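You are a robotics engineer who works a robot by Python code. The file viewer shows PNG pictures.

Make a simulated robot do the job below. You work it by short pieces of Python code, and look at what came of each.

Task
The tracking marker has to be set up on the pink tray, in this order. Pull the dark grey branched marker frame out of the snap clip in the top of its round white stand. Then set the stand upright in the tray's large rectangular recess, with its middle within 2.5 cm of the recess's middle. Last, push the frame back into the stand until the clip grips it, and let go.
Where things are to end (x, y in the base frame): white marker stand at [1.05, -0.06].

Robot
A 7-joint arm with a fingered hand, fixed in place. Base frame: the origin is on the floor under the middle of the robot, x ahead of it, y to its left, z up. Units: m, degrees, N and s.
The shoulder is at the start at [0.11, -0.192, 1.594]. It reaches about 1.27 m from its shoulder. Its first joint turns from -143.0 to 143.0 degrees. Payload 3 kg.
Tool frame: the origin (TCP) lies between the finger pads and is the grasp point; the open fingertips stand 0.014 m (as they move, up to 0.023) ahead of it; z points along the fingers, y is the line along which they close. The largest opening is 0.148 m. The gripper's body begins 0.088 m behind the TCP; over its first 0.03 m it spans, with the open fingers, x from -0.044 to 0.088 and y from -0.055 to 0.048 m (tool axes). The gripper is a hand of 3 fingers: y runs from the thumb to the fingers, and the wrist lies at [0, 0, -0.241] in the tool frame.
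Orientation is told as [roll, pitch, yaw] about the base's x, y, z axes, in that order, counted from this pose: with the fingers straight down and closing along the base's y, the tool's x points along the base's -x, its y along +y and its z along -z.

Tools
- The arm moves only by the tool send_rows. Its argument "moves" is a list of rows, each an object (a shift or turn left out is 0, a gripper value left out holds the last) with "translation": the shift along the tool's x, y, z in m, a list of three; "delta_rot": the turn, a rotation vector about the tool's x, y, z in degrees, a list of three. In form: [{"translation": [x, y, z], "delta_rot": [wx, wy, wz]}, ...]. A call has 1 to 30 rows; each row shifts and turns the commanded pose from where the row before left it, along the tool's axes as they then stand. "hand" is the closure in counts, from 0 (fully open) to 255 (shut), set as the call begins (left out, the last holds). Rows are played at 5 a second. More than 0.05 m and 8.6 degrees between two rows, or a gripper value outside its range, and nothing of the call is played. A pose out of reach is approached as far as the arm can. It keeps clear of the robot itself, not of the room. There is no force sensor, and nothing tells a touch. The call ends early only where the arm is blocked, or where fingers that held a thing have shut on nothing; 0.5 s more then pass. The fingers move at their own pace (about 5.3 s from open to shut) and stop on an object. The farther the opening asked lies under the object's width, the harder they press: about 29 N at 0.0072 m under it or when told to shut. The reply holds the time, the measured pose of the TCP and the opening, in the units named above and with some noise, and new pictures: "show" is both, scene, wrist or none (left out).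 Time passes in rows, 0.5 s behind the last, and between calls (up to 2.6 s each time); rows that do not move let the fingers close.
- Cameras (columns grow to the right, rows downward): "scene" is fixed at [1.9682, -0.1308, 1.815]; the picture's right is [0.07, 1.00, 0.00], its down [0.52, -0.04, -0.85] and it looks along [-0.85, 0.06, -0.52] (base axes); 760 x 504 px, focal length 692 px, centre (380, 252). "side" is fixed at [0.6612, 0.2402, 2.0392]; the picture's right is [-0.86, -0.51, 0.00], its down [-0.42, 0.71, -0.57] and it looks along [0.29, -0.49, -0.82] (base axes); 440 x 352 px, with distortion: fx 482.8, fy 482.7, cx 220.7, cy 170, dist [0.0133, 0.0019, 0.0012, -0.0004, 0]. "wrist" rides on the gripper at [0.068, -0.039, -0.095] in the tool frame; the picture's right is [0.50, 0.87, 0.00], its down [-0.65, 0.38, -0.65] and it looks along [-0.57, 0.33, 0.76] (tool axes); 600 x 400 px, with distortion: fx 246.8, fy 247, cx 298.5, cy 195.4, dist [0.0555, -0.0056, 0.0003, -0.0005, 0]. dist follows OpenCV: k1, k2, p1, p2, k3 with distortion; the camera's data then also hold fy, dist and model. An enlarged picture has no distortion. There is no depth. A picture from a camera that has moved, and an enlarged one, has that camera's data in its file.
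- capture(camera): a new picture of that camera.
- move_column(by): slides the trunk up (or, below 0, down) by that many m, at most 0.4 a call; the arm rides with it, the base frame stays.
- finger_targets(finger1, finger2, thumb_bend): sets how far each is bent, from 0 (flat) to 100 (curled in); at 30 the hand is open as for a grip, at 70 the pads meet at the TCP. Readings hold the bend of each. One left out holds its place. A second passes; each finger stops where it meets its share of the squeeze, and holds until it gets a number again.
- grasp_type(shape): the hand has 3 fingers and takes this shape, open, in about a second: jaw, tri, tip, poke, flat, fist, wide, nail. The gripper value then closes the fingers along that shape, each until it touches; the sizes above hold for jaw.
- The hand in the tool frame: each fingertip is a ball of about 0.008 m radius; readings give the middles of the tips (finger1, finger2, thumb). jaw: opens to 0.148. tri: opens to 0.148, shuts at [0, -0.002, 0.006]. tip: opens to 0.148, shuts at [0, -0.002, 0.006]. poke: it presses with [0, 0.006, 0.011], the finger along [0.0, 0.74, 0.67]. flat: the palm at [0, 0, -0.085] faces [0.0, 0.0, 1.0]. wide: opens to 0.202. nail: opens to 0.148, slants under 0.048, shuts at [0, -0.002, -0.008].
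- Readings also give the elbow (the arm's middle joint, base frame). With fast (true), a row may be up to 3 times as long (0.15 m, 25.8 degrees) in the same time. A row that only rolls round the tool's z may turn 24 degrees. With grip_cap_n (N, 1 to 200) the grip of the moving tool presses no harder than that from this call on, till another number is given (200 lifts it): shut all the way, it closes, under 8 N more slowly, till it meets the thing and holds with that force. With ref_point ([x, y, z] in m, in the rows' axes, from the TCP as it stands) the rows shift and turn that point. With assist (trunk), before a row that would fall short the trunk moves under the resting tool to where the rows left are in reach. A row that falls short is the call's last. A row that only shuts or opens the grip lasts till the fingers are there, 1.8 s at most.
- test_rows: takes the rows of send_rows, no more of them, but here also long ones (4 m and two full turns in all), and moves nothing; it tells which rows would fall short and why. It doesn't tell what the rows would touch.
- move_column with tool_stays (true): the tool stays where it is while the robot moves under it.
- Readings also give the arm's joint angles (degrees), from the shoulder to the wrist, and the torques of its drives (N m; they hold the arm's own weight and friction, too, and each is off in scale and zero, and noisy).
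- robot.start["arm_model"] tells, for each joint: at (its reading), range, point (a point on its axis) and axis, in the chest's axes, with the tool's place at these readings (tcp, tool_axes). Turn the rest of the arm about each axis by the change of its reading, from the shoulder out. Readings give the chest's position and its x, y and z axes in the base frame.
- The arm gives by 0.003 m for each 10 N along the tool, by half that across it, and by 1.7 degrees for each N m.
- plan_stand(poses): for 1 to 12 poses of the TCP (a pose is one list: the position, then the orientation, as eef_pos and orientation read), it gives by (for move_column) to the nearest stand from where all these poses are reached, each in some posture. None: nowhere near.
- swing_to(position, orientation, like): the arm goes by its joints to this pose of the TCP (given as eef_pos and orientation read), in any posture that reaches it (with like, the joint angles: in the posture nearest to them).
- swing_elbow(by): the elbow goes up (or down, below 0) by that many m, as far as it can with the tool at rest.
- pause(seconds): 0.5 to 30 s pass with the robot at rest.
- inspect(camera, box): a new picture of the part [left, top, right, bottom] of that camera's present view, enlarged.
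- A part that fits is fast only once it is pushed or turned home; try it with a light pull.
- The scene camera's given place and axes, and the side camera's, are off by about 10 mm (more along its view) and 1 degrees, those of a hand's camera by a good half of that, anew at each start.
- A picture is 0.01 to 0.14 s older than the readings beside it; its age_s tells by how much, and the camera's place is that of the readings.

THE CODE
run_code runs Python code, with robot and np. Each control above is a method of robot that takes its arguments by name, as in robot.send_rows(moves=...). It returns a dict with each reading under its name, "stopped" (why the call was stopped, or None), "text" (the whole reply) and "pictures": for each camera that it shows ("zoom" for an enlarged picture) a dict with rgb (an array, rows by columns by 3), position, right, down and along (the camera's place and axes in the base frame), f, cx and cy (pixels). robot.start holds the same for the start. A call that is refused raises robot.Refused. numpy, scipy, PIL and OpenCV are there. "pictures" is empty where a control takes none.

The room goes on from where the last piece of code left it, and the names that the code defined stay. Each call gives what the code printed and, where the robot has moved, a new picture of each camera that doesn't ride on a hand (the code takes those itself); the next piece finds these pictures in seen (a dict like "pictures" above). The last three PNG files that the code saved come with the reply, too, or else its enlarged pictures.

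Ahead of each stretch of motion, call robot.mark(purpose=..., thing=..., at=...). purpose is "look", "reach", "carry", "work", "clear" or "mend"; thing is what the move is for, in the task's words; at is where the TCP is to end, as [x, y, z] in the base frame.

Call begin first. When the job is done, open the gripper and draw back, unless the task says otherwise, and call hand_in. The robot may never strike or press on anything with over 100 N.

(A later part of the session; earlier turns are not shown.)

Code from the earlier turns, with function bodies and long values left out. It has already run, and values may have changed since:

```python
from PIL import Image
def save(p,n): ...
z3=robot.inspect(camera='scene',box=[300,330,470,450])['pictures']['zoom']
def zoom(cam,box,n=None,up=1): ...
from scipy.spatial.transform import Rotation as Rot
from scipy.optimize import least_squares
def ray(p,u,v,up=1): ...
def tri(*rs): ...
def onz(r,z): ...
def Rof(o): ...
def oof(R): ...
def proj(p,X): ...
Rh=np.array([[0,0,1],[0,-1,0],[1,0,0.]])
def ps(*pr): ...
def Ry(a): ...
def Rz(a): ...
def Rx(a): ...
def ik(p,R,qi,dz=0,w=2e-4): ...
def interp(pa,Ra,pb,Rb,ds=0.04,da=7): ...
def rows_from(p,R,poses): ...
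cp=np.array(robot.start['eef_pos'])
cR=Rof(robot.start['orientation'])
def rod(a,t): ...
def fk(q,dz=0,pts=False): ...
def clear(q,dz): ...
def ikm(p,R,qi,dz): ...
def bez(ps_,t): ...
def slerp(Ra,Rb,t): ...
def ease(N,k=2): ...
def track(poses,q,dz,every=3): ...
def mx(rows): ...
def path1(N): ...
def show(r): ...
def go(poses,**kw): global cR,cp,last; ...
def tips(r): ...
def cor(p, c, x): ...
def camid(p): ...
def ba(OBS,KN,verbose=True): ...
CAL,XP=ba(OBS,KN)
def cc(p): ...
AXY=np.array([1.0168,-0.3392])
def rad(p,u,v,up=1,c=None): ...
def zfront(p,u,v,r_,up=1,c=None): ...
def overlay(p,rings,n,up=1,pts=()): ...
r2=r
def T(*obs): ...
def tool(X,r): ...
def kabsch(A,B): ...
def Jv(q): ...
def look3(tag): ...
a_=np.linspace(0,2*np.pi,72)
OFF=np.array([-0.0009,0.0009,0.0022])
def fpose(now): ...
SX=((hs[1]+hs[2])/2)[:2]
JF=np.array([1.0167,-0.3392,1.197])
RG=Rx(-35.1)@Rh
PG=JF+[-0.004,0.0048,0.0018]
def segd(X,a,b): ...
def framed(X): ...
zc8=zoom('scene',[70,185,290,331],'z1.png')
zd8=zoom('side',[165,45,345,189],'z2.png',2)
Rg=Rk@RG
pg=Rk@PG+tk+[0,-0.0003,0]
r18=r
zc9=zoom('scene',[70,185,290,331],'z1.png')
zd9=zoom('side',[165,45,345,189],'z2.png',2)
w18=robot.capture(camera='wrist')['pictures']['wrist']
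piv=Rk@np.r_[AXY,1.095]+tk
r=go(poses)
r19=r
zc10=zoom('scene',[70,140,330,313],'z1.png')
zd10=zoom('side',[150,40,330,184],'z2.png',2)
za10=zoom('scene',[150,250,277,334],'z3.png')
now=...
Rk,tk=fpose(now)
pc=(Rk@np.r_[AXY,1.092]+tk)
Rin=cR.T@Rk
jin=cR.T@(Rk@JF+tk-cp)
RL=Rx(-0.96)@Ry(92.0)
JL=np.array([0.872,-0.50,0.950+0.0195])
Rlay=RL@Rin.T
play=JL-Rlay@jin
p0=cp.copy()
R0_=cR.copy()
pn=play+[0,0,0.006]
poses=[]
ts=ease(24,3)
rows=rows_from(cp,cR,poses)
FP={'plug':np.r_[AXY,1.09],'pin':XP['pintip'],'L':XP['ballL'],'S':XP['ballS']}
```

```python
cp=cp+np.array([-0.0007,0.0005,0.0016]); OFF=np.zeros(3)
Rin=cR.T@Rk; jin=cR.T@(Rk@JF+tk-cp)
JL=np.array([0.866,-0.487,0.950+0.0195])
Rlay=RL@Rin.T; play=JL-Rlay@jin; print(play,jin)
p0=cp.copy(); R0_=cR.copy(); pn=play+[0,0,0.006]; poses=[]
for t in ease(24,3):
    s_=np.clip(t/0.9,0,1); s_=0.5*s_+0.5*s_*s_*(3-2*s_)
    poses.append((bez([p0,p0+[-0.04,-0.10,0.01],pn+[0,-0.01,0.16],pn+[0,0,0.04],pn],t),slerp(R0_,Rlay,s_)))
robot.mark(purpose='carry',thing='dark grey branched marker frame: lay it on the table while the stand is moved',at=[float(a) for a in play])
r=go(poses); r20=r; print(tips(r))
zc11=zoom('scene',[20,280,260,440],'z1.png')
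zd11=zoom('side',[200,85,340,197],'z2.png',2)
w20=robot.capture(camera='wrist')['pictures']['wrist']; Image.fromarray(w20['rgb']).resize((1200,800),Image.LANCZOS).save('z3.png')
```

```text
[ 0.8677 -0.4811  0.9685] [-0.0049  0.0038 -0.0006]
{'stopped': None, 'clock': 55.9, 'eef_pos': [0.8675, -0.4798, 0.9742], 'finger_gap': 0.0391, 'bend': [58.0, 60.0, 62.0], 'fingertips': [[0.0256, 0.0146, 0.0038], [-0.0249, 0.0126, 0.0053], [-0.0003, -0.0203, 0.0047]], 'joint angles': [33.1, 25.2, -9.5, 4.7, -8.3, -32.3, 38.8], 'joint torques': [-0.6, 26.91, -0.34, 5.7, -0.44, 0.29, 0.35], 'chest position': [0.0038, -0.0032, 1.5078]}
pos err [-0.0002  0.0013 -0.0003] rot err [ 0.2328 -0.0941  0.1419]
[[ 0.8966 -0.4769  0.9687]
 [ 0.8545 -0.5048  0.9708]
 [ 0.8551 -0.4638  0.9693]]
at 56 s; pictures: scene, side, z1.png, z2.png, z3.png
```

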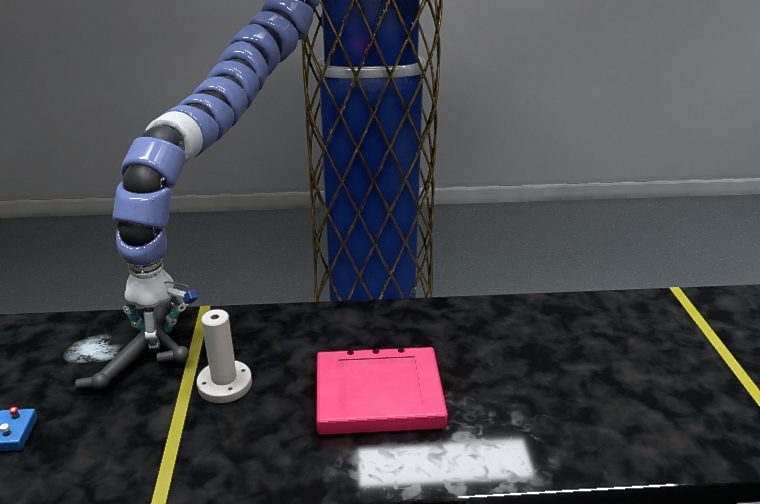

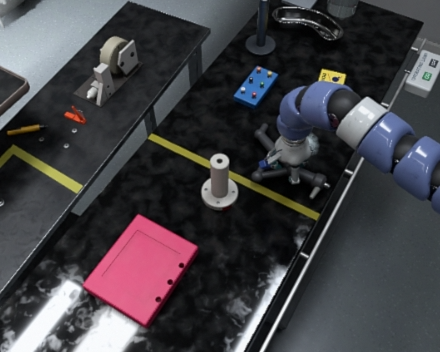

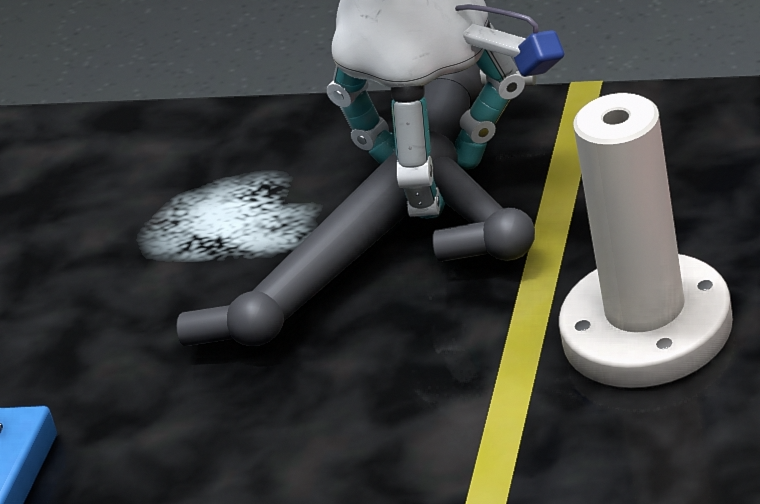

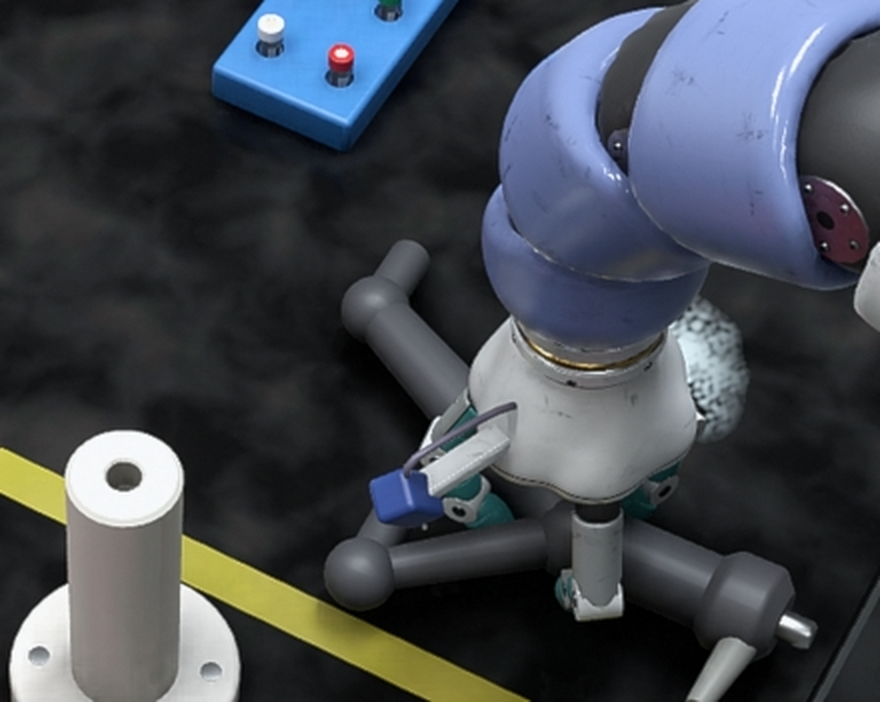

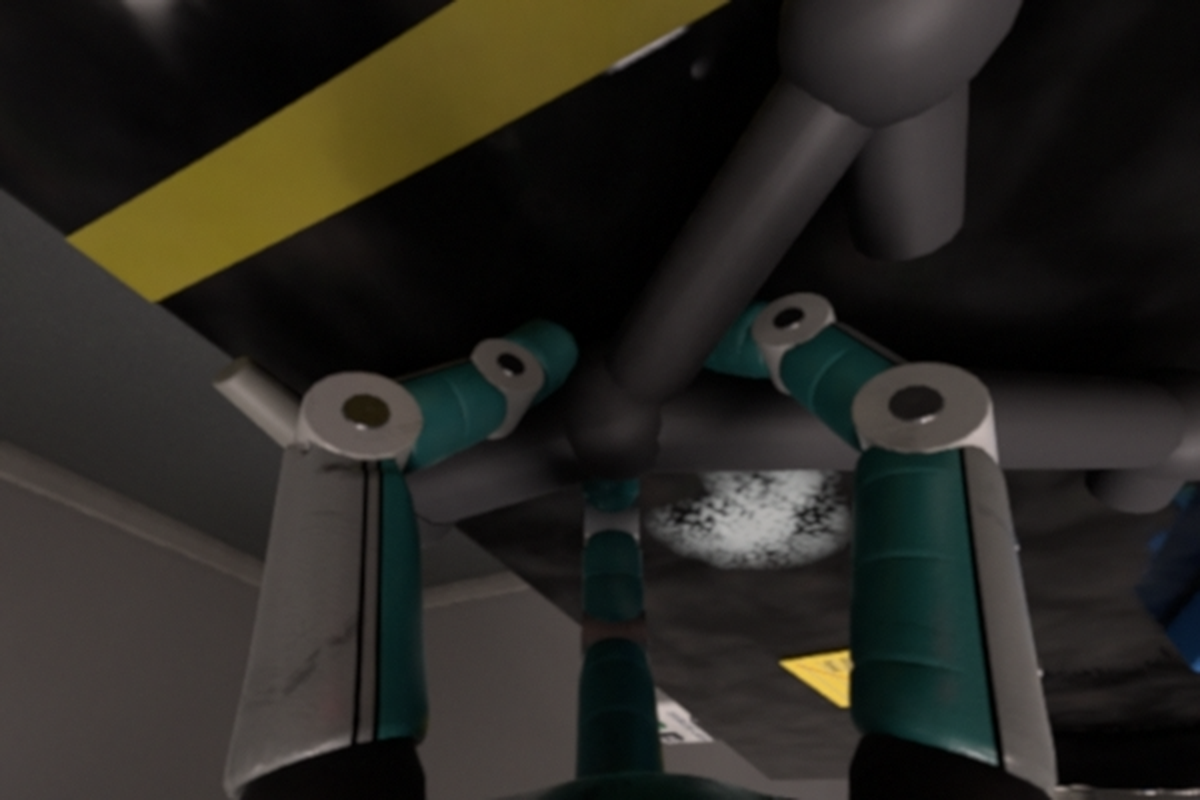

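```python
bl=T((zc11,255.5,318,1),(zd11,375,309,2)); bs=T((zc11,509,234,1),(zd11,359,574,2)); print(bl,bs)
dn=min(bl[0][2],bs[0][2])-0.966; print(dn)
dn=float(np.clip(dn+0.0008,0.003,0.007))
p0=cp.copy()
r=go([(p0-[0,0,dn*t],cR) for t in (0.45,0.8,1)]); r21=r; print(tips(r))
zc12=zoom('scene',[20,280,260,440],'z1.png')
zd12=zoom('side',[200,85,340,197],'z2.png',2)
w21=robot.capture(camera='wrist')['pictures']['wrist']; Image.fromarray(w21['rgb']).resize((1200,800),Image.LANCZOS).save('z3.png')
```

```text
(array([ 1.0017, -0.5545,  0.9711]), np.float64(0.1)) (array([ 0.9395, -0.4235,  0.9729]), np.float64(0.3))
0.005134358987647247
{'stopped': None, 'clock': 57.2, 'eef_pos': [0.8684, -0.4814, 0.9687], 'finger_gap': 0.0392, 'bend': [58.0, 60.0, 62.0], 'fingertips': [[0.0256, 0.0146, 0.0038], [-0.0249, 0.0126, 0.0053], [-0.0003, -0.0203, 0.0047]], 'joint angles': [32.7, 25.4, -9.2, 4.1, -8.0, -31.7, 38.9], 'joint torques': [-0.21, 26.19, -0.26, 6.19, -0.43, 0.06, 0.39], 'chest position': [0.0038, -0.0032, 1.5078]}
pos err [ 0.0007 -0.0003  0.0001] rot err [ 0.2912 -0.1753  0.142 ]
[[ 0.8975 -0.4785  0.9633]
 [ 0.8554 -0.5064  0.9653]
 [ 0.856  -0.4654  0.9638]]
at 57 s; pictures: scene, side, z1.png, z2.png, z3.png
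```

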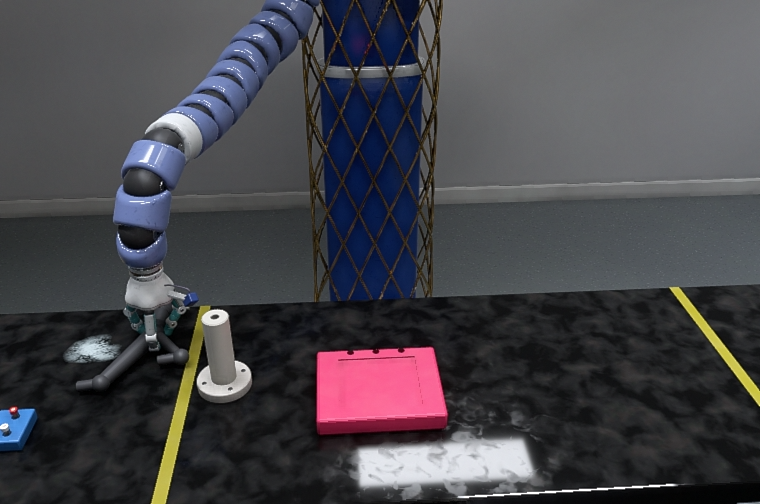

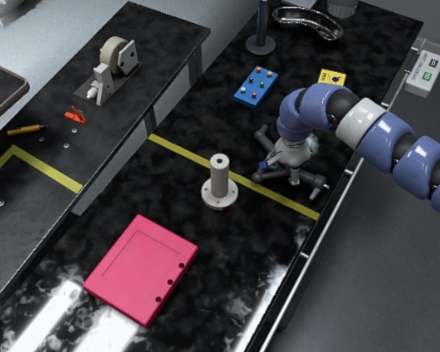

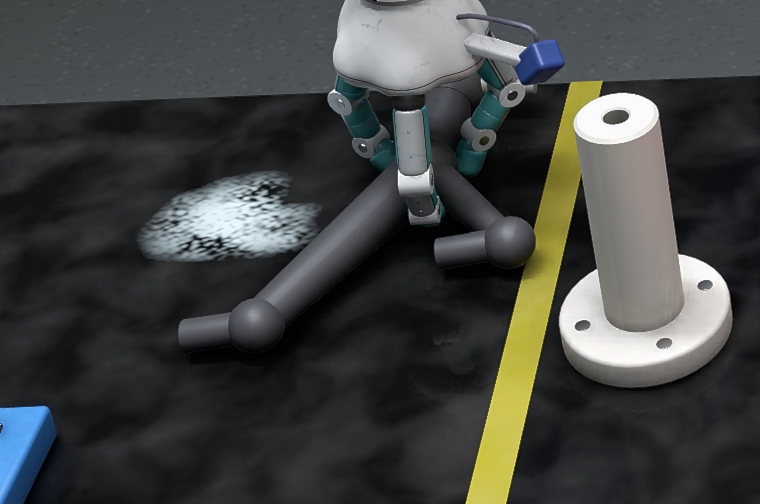

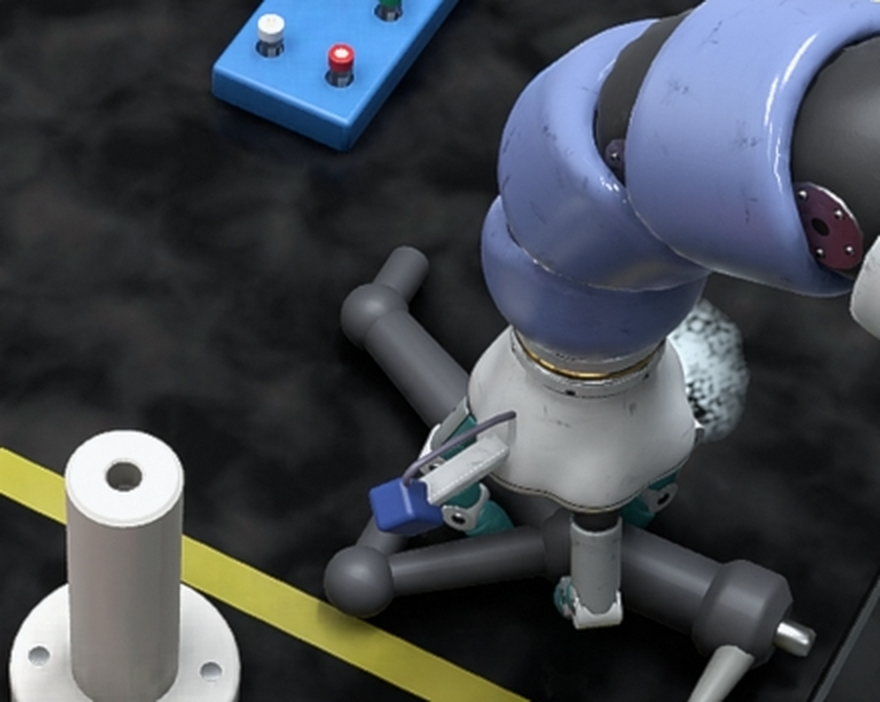

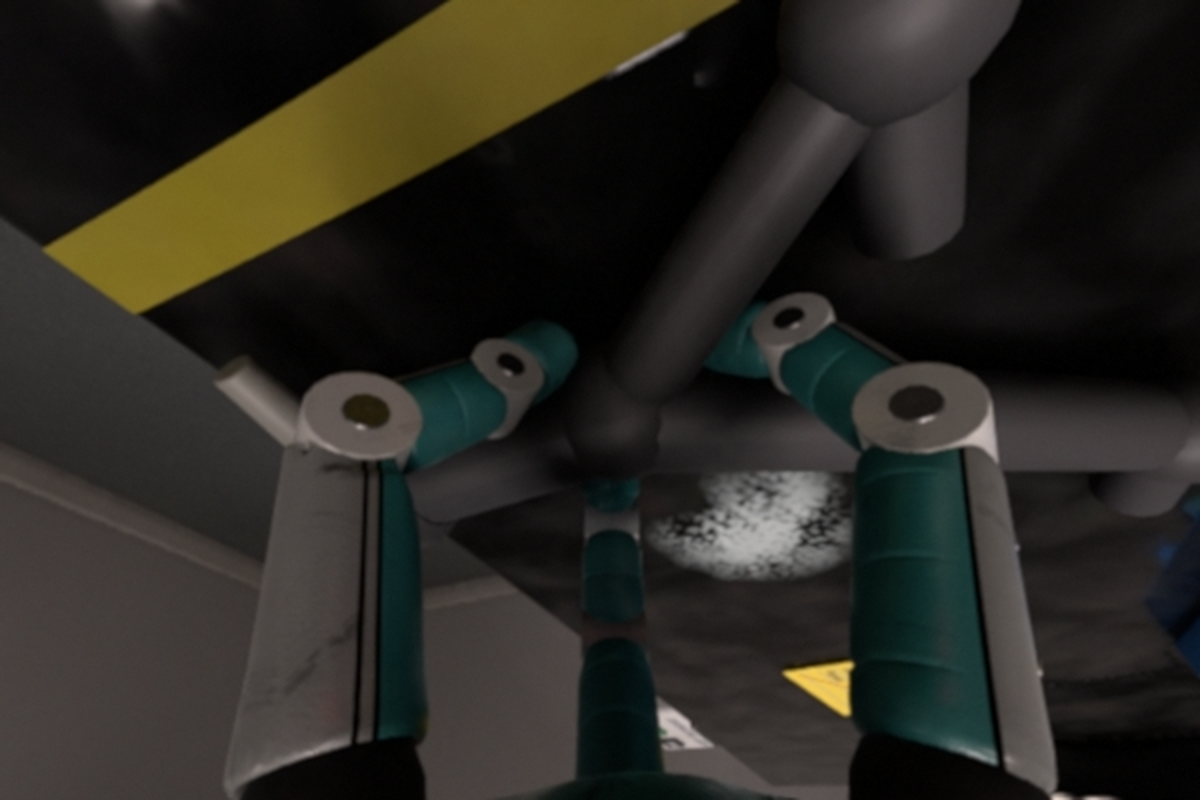

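```python
PLAY,RLAY=cp.copy(),cR.copy()
SX=np.array([1.0032,-0.3368])
RS=Ry(15)@Rx(-30)@Rh
PS=np.array([SX[0]+0.004,SX[1],1.077])-0.006*RS[:,2]
p0=cp.copy(); R0_=cR.copy(); pn=PS-0.045*RS[:,2]; poses=[]
for t in ease(20,2):
    s_=np.clip((t-0.1)/0.85,0,1); s_=0.5*s_+0.5*s_*s_*(3-2*s_)
    poses.append((bez([p0,p0-0.09*R0_[:,2],[0.87,-0.44,1.13],pn-0.05*RS[:,2],pn],t),slerp(R0_,RS,s_)))
shift=np.array([1.0507-SX[0],-0.061-SX[1],0.0313])
rest=[(PS,RS),(PS+[0,0,0.055],RS),(PS+shift+[0,0,0.025],RS),(PS+shift,RS),(PS+shift-0.07*RS[:,2],RS)]
rows=rows_from(cp,cR,poses); print(mx(rows)); print(robot.test_rows(moves=rows_from(cp,cR,poses+rest))['text'])
FT=np.array(r2['fingertips']); HP=np.r_[FT,FT*[1.27,1.27,0]+[0,0,-0.047],[[0.078,-0.045,-0.105]]]
for p,R in poses: print(p,[round(float(segd(p+R@f,np.r_[SX,.96],np.r_[SX,1.095])-0.0225),3) for f in HP],round(min((p+R@f)[2] for f in HP)-0.95,3))
```

```text
(np.float64(0.0188), np.float64(6.4))
every row is in reach
fingertips at the last pose, as now bent (base frame): [[0.992, -0.061, 1.156], [0.982, -0.084, 1.113], [0.982, -0.043, 1.117]]
[ 0.868  -0.4807  0.9752] [0.139, 0.227, 0.172, 0.127, 0.237, 0.17, 0.086] 0.016
[ 0.8687 -0.4794  0.9881] [0.137, 0.226, 0.171, 0.125, 0.236, 0.169, 0.085] 0.029
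[ 0.8696 -0.4765  1.0067] [0.134, 0.223, 0.169, 0.123, 0.233, 0.167, 0.084] 0.048
[ 0.8706 -0.4721  1.024 ] [0.13, 0.219, 0.165, 0.12, 0.231, 0.167, 0.09] 0.066
[ 0.8718 -0.4664  1.0399] [0.124, 0.213, 0.161, 0.116, 0.228, 0.166, 0.099] 0.08
[ 0.8734 -0.4593  1.0542] [0.118, 0.206, 0.155, 0.113, 0.225, 0.165, 0.11] 0.092
[ 0.8755 -0.451   1.0666] [0.11, 0.198, 0.148, 0.112, 0.22, 0.164, 0.122] 0.102
[ 0.8783 -0.4414  1.0773] [0.101, 0.189, 0.14, 0.112, 0.215, 0.161, 0.134] 0.11
[ 0.8817 -0.4308  1.086 ] [0.093, 0.177, 0.131, 0.114, 0.208, 0.158, 0.145] 0.116
[ 0.8859 -0.4194  1.0928] [0.085, 0.165, 0.121, 0.115, 0.2, 0.154, 0.154] 0.121
[ 0.8909 -0.4074  1.0977] [0.078, 0.152, 0.111, 0.116, 0.19, 0.15, 0.161] 0.124
[ 0.8966 -0.3951  1.1009] [0.072, 0.137, 0.101, 0.116, 0.179, 0.144, 0.166] 0.126
[ 0.9033 -0.3829  1.1025] [0.067, 0.123, 0.091, 0.116, 0.167, 0.138, 0.169] 0.126
[ 0.9107 -0.3712  1.1025] [0.062, 0.108, 0.081, 0.113, 0.155, 0.131, 0.17] 0.125
[ 0.9188 -0.3604  1.1014] [0.056, 0.093, 0.072, 0.11, 0.142, 0.124, 0.169] 0.124
[ 0.9277 -0.351   1.0992] [0.051, 0.078, 0.064, 0.105, 0.128, 0.117, 0.166] 0.121
[ 0.9373 -0.3435  1.0964] [0.045, 0.064, 0.057, 0.098, 0.116, 0.11, 0.162] 0.119
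[ 0.9474 -0.3386  1.0933] [0.038, 0.052, 0.051, 0.091, 0.103, 0.102, 0.156] 0.115
[ 0.9544 -0.337   1.0912] [0.033, 0.046, 0.046, 0.085, 0.096, 0.097, 0.15] 0.113
[ 0.9579 -0.3368  1.0902] [0.03, 0.043, 0.044, 0.081, 0.093, 0.094, 0.147] 0.112
at 57 s; pictures: scene, side
```

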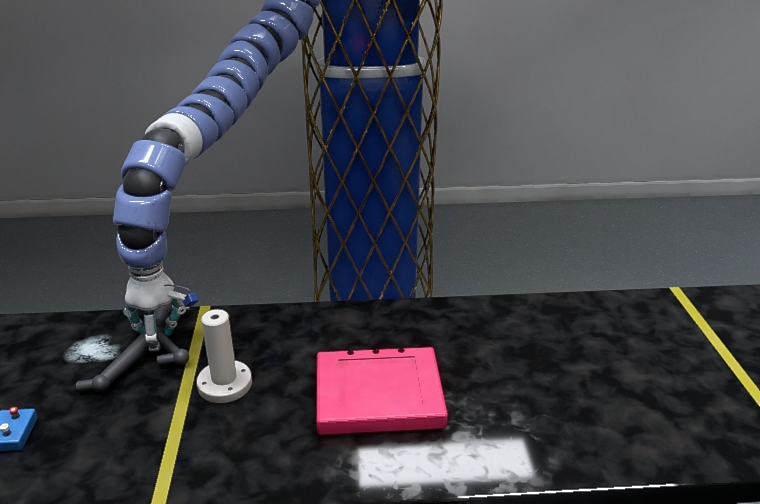

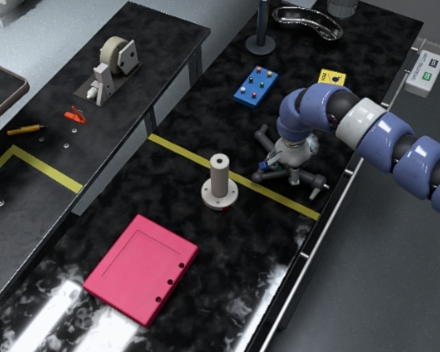

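```python
robot.mark(purpose='clear',thing='dark grey branched marker frame',at=[float(a) for a in cp])
r=go([(cp,cR)],hand=100)
assert r['finger_gap']>0.07
robot.mark(purpose='reach',thing='white marker stand',at=[float(a) for a in PS])
p0=cp.copy(); R0_=cR.copy(); poses=[]
for t in ease(23,3):
    s_=np.clip((t-0.1)/0.78,0,1); s_=0.5*s_+0.5*s_*s_*(3-2*s_)
    poses.append((bez([p0,p0-0.08*R0_[:,2],[0.87,-0.46,1.12],PS-0.12*RS[:,2],PS-0.05*RS[:,2],PS],t),slerp(R0_,RS,s_)))
print([min(round(float(segd(p+R@f,np.r_[SX,.96],np.r_[SX,1.095])-0.0225),3) for f in HP) for p,R in poses])
txt=robot.test_rows(moves=rows_from(cp,cR,poses))['text']; print(txt); assert 'every row' in txt
r=go(poses); r22=r; print(tips(r)-np.r_[SX,0]); look3(22)
```

```text
{'stopped': None, 'clock': 58.4, 'eef_pos': [0.8685, -0.4815, 0.9691], 'finger_gap': 0.09, 'bend': [44.0, 46.0, 45.0], 'fingertips': [[0.0485, 0.0279, 0.0045], [-0.0462, 0.0264, 0.0065], [-0.0006, -0.0533, 0.0051]], 'joint angles': [32.7, 25.4, -9.2, 4.1, -7.9, -31.7, 38.9], 'joint torques': [-0.78, 23.84, -0.01, 4.81, -0.31, -0.18, 0.35], 'chest position': [0.0037, -0.0031, 1.5078]}
pos err [ 0.0008 -0.0004  0.0005] rot err [ 0.2912 -0.1753  0.142 ]
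[0.086, 0.085, 0.084, 0.085, 0.093, 0.103, 0.111, 0.104, 0.094, 0.084, 0.075, 0.068, 0.061, 0.054, 0.048, 0.042, 0.036, 0.029, 0.023, 0.017, 0.015, 0.016, 0.016]
every row is in reach
fingertips at the last pose, as now bent (base frame): [[1.02, -0.337, 1.131], [1.0, -0.382, 1.051], [0.999, -0.291, 1.051]]
{'stopped': None, 'clock': 63.6, 'eef_pos': [0.9998, -0.3375, 1.0786], 'finger_gap': 0.0896, 'bend': [45.0, 46.0, 45.0], 'fingertips': [[0.046, 0.0281, 0.006], [-0.0457, 0.0264, 0.0051], [-0.0006, -0.0533, 0.0051]], 'joint angles': [48.7, 7.9, -27.7, 16.7, 0.8, -12.7, 7.9], 'joint torques': [-0.77, 16.07, -6.92, 3.52, 1.1, 0.34, 0.46], 'chest position': [0.0017, -0.0036, 1.5089]}
pos err [-0.0016 -0.0007  0.    ] rot err [0.1403 0.0051 0.1409]
[[ 0.0164 -0.0021  1.1291]
 [-0.0052 -0.0464  1.0517]
 [-0.0056  0.0452  1.0511]]
at 64 s; pictures: scene, side, z1.png, z2.png, z3.png
```

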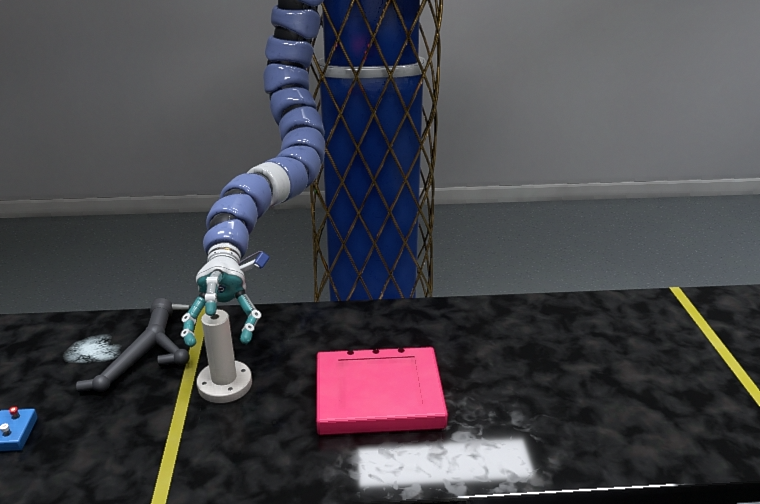

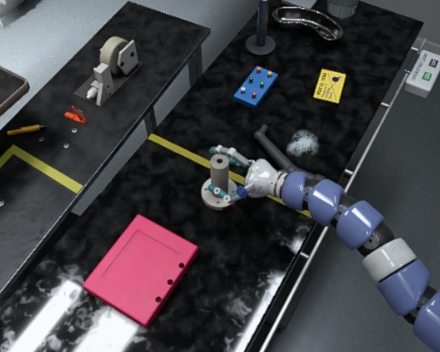

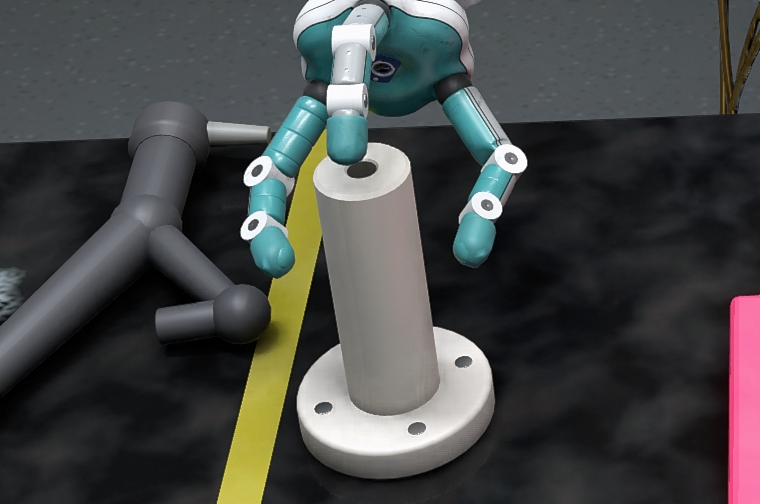

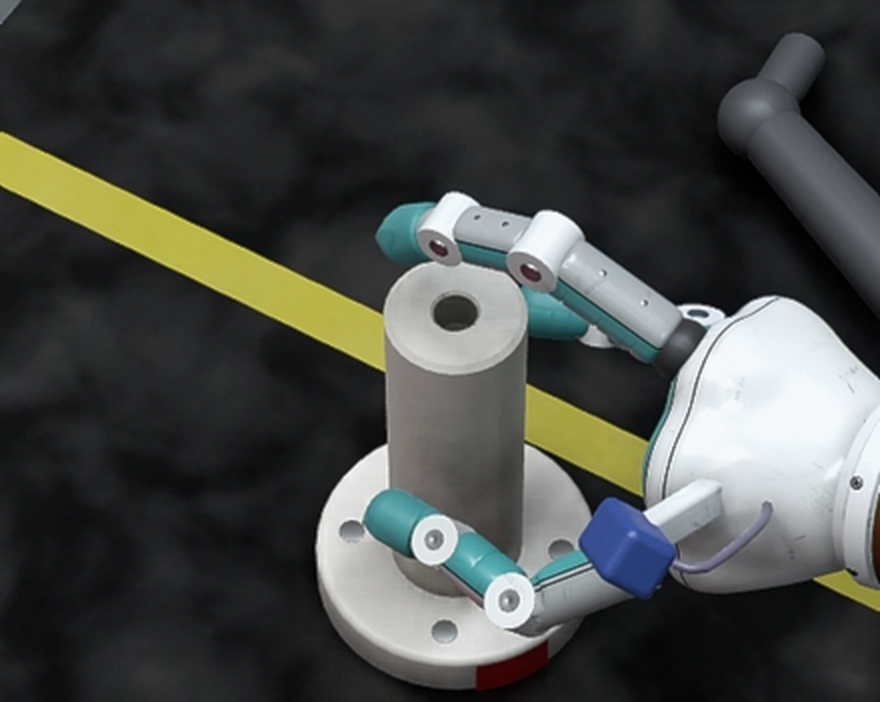

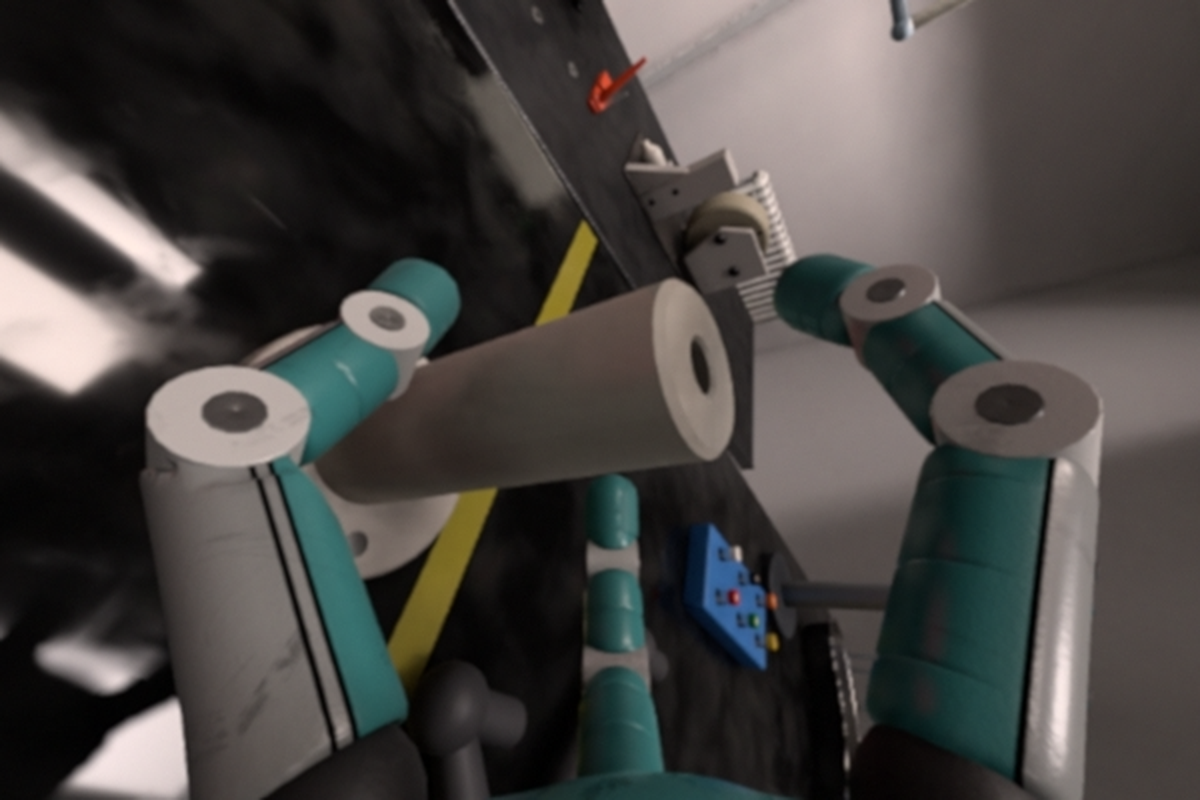

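```python
pn=cp+[0.0025,0.0006,0]
r=go([(pn,cR)]*9,hand=255,grip_cap_n=18); r23=r; print(tips(r)-np.r_[SX,0]); look3(23)
```

```text
{'stopped': None, 'clock': 66.1, 'eef_pos': [1.0028, -0.3364, 1.0809], 'finger_gap': 0.0498, 'bend': [58.0, 58.0, 57.0], 'fingertips': [[0.0269, 0.0164, 0.0054], [-0.0268, 0.0159, 0.0049], [-0.001, -0.0313, 0.0052]], 'joint angles': [48.8, 8.1, -27.6, 16.4, 1.1, -12.4, 8.2], 'joint torques': [-0.23, 12.18, -5.34, 1.78, 0.74, -0.98, 0.38], 'chest position': [0.0015, -0.0032, 1.5089]}
pos err [-0.0011 -0.0002  0.0023] rot err [ 0.1208 -0.2848  0.1221]
[[ 0.0128 -0.0004  1.11  ]
 [ 0.0005 -0.0267  1.0648]
 [ 0.0004  0.027   1.0637]]
at 66 s; pictures: scene, side, z1.png, z2.png, z3.png
```

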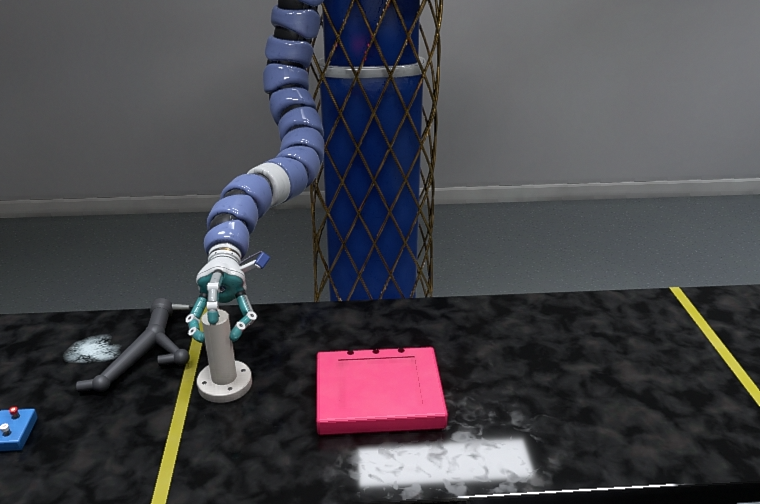

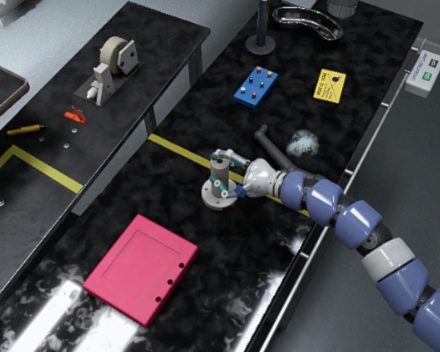

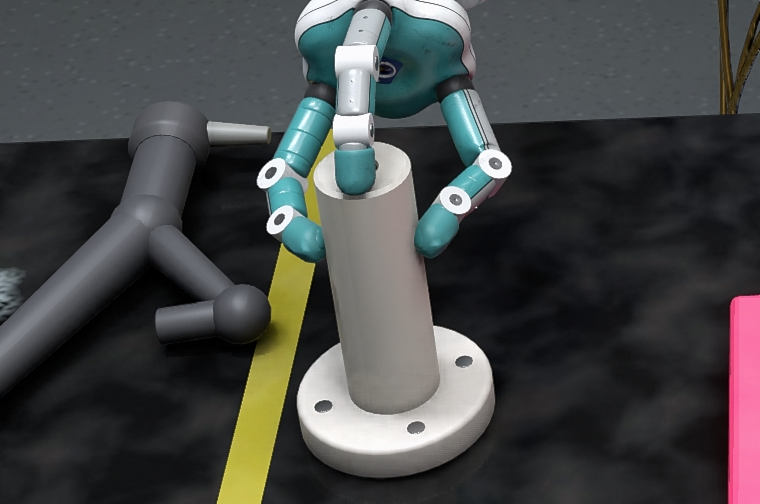

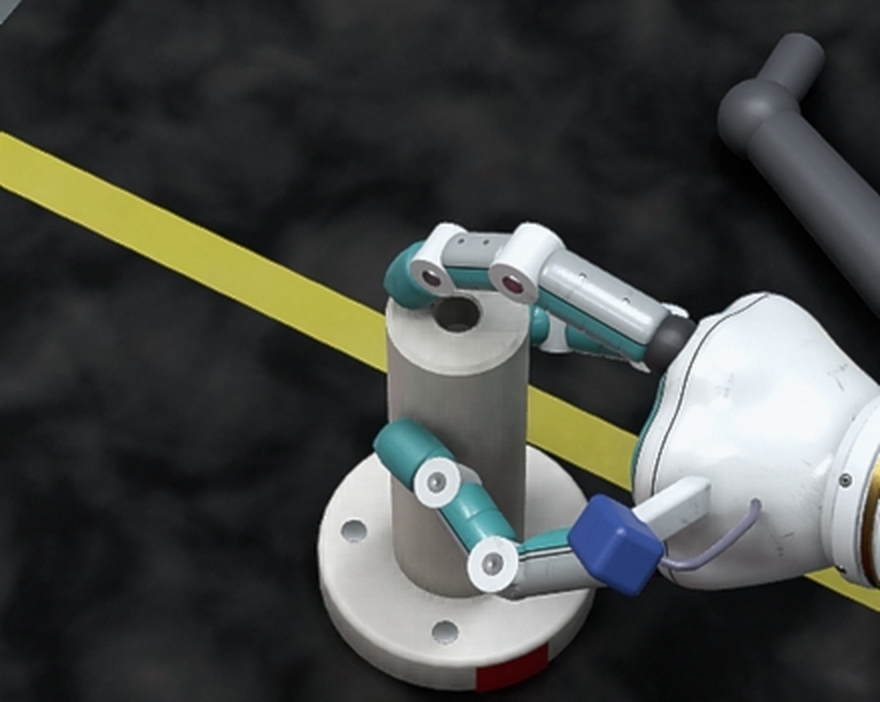

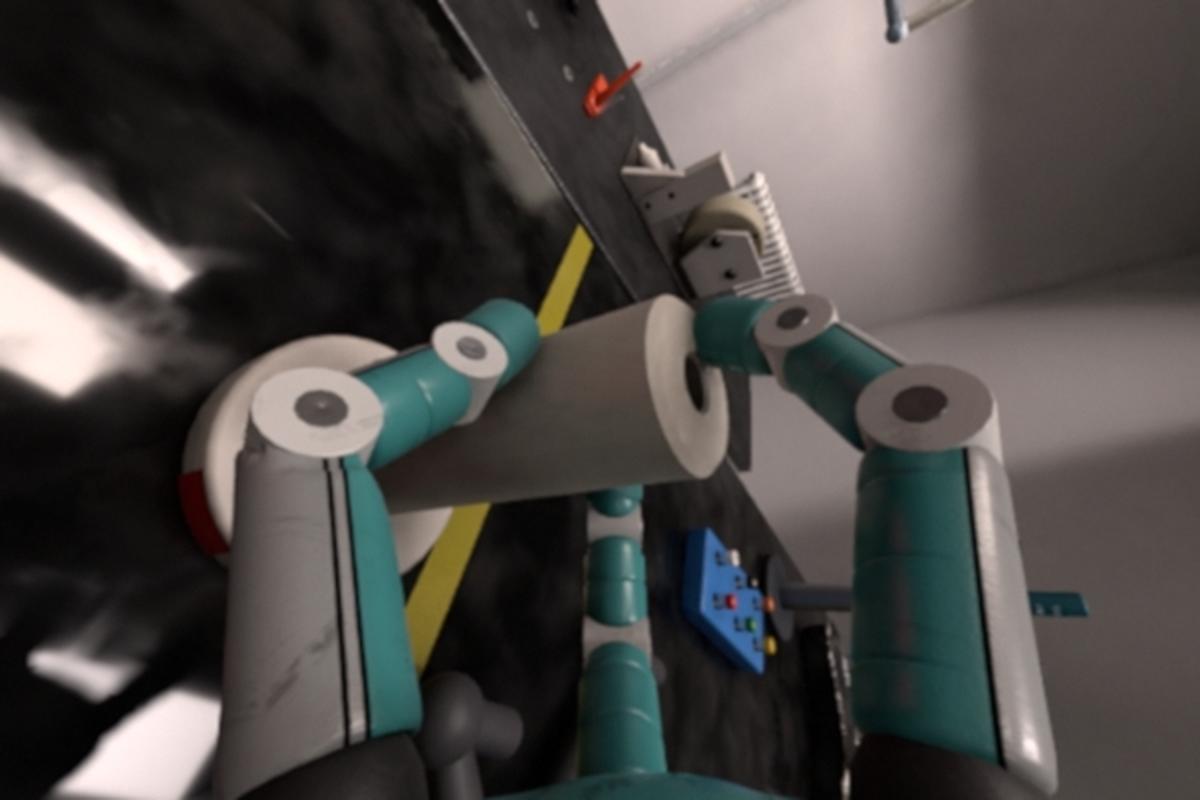

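```python
p0=cp.copy(); shift=np.array([1.0507-(SX[0]-0.0008),-0.061-SX[1],0.0313]); pn=p0+shift+[0,0,0.010]
poses=[(bez([p0,p0+[0,0,0.08],p0+[0.005,0.03,0.075],pn+[-0.003,-0.02,0.04],pn+[0,0,0.03],pn],t),cR) for t in ease(20,3)]
print([np.round(p-p0,3)[1:] for p,R in poses])
robot.mark(purpose='carry',thing="white marker stand: set it upright in the pink tray's recess",at=[float(a) for a in p0+shift])
r=go(poses); r24=r
s24=zoom('scene',[290,295,500,435],'z1.png')
d24=zoom('side',[70,190,230,318],'z2.png',2)
w24=robot.capture(camera='wrist')['pictures']['wrist']; Image.fromarray(w24['rgb']).resize((1200,800),Image.LANCZOS).save('z3.png')
```

```text
[array([0.   , 0.006]), array([0.001, 0.016]), array([0.003, 0.029]), array([0.011, 0.043]), array([0.023, 0.054]), array([0.039, 0.061]), array([0.061, 0.067]), array([0.085, 0.07 ]), array([0.113, 0.073]), array([0.141, 0.074]), array([0.169, 0.074]), array([0.196, 0.073]), array([0.22 , 0.071]), array([0.24 , 0.068]), array([0.256, 0.064]), array([0.267, 0.059]), array([0.273, 0.053]), array([0.275, 0.048]), array([0.276, 0.043]), array([0.276, 0.041])]
{'stopped': None, 'clock': 70.5, 'eef_pos': [1.0512, -0.0609, 1.1208], 'finger_gap': 0.0469, 'bend': [63.0, 59.0, 57.0], 'fingertips': [[0.0203, 0.0105, 0.0037], [-0.026, 0.0134, 0.005], [-0.001, -0.0313, 0.0052]], 'joint angles': [18.1, 12.2, -23.4, 15.0, -45.1, -9.6, 68.0], 'joint torques': [-1.47, 23.22, -5.46, 9.7, -0.47, 2.52, 0.52], 'chest position': [0.0032, -0.0012, 1.5079]}
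pos err [-0.001  -0.0005  0.0009] rot err [ 0.0512 -0.1946  0.006 ]
at 70 s; pictures: scene, side, z1.png, z2.png, z3.png
```

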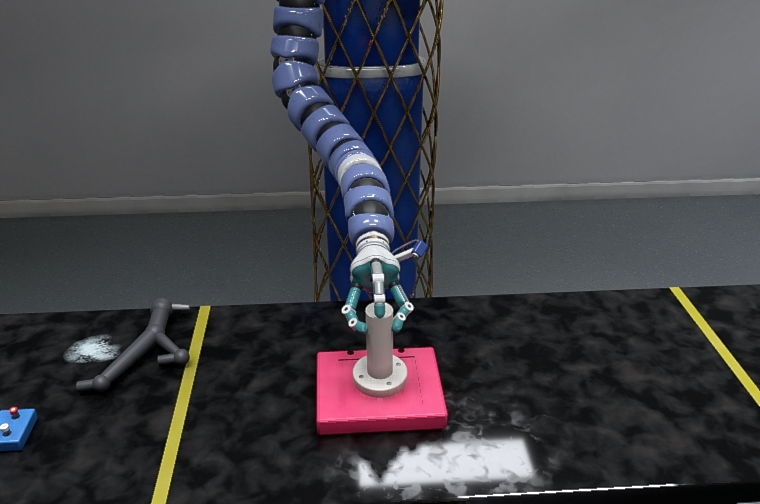

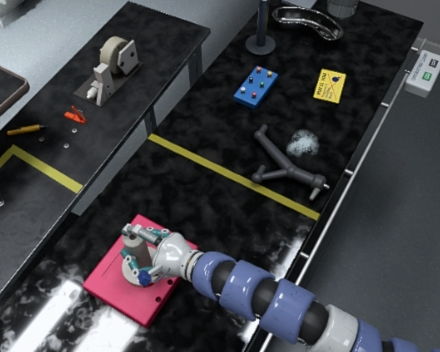

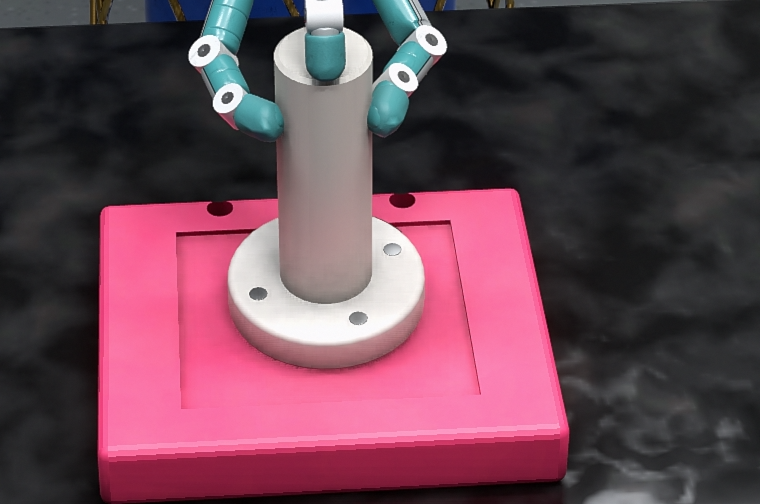

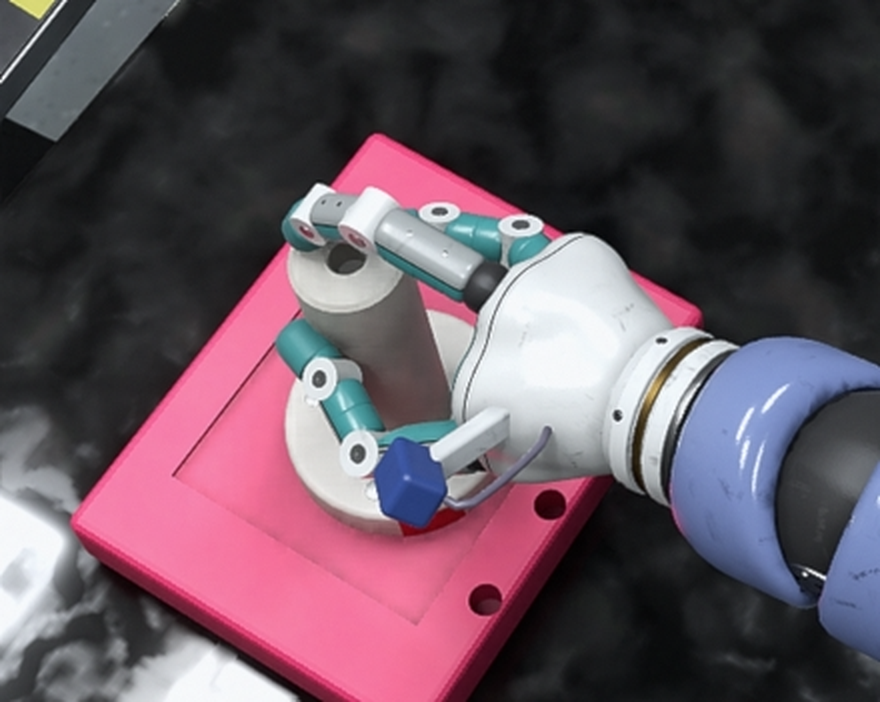

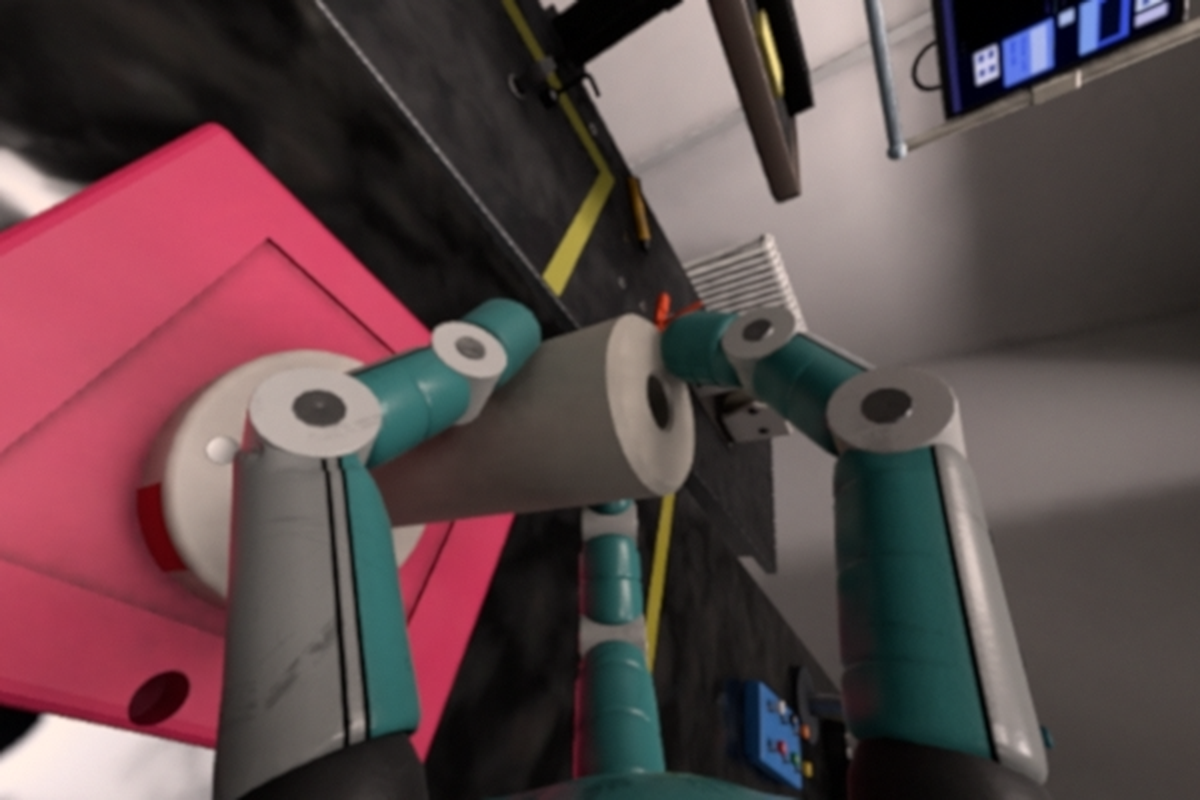

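```python
XP['top']=np.r_[AXY,1.1031]
def fitpose(obs,R0=np.eye(3),t0=None,ref=None):
    ref=np.mean([XP[k] for k,_,_ in obs],0) if ref is None else ref
    def f(x):
        R=Rot.from_rotvec(x[:3]).as_matrix()@R0; out=[]
        for k,o,sg in obs:
            p=cc(o[0]); O,dv=ray(p,*o[1:]); e=np.cross(R@(XP[k]-ref)+x[3:]-O,dv); out+= [e@p['right']/sg,e@p['down']/sg]
        return np.array(out)*1000
    r=least_squares(f,np.r_[0,0,0,ref if t0 is None else t0]); R=Rot.from_rotvec(r.x[:3]).as_matrix()@R0
    print('rot',Rot.from_matrix(R).as_rotvec(degrees=True),'res',np.round(r.fun,1)); return R,r.x[3:]-R@ref
Rs,ts_=fitpose([('sh1',(s24,358,318.5,1),.3),('sh2',(s24,392,249.5,1),.3),('sh4',(s24,258,293.5,1),.3),('top',(s24,323,56.5,1),.7),('top',(d24,346,257,2),.5),('top',(w24,658,402,2),1),('sh2',(w24,222,450,2),1)])
b_=Rs@np.r_[AXY,0.95]+ts_; print(b_,Rs@XP['top']+ts_)
ring=np.c_[AXY[0]+.047*np.cos(a_),AXY[1]+.047*np.sin(a_),0.95+0*a_]@Rs.T+ts_; print(ring[np.argmin(ring[:,2])])
zt=zoom('scene',[320,340,447,424],'z1.png',2)
for uv in ((344,117.5),(344,123)): 
    o,d=ray(cc(z3),*uv); print(o+d*(0.9878-o[0])/d[0])
```

```text
rot [0.7778 2.1279 1.053 ] res [ 0.5 -0.1 -0.2 -0.2  0.2  0.7 -1.4 -0.  -0.5 -0.4 -1.5  0.5 -0.1  1.6]
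[ 1.0405 -0.0583  0.9821] [ 1.0462 -0.0603  1.1351]
[ 1.0848 -0.0738  0.9802]
[ 0.9878 -0.0612  0.9841]
[ 0.9878 -0.0612  0.981 ]
at 70 s; pictures: z1.png
```

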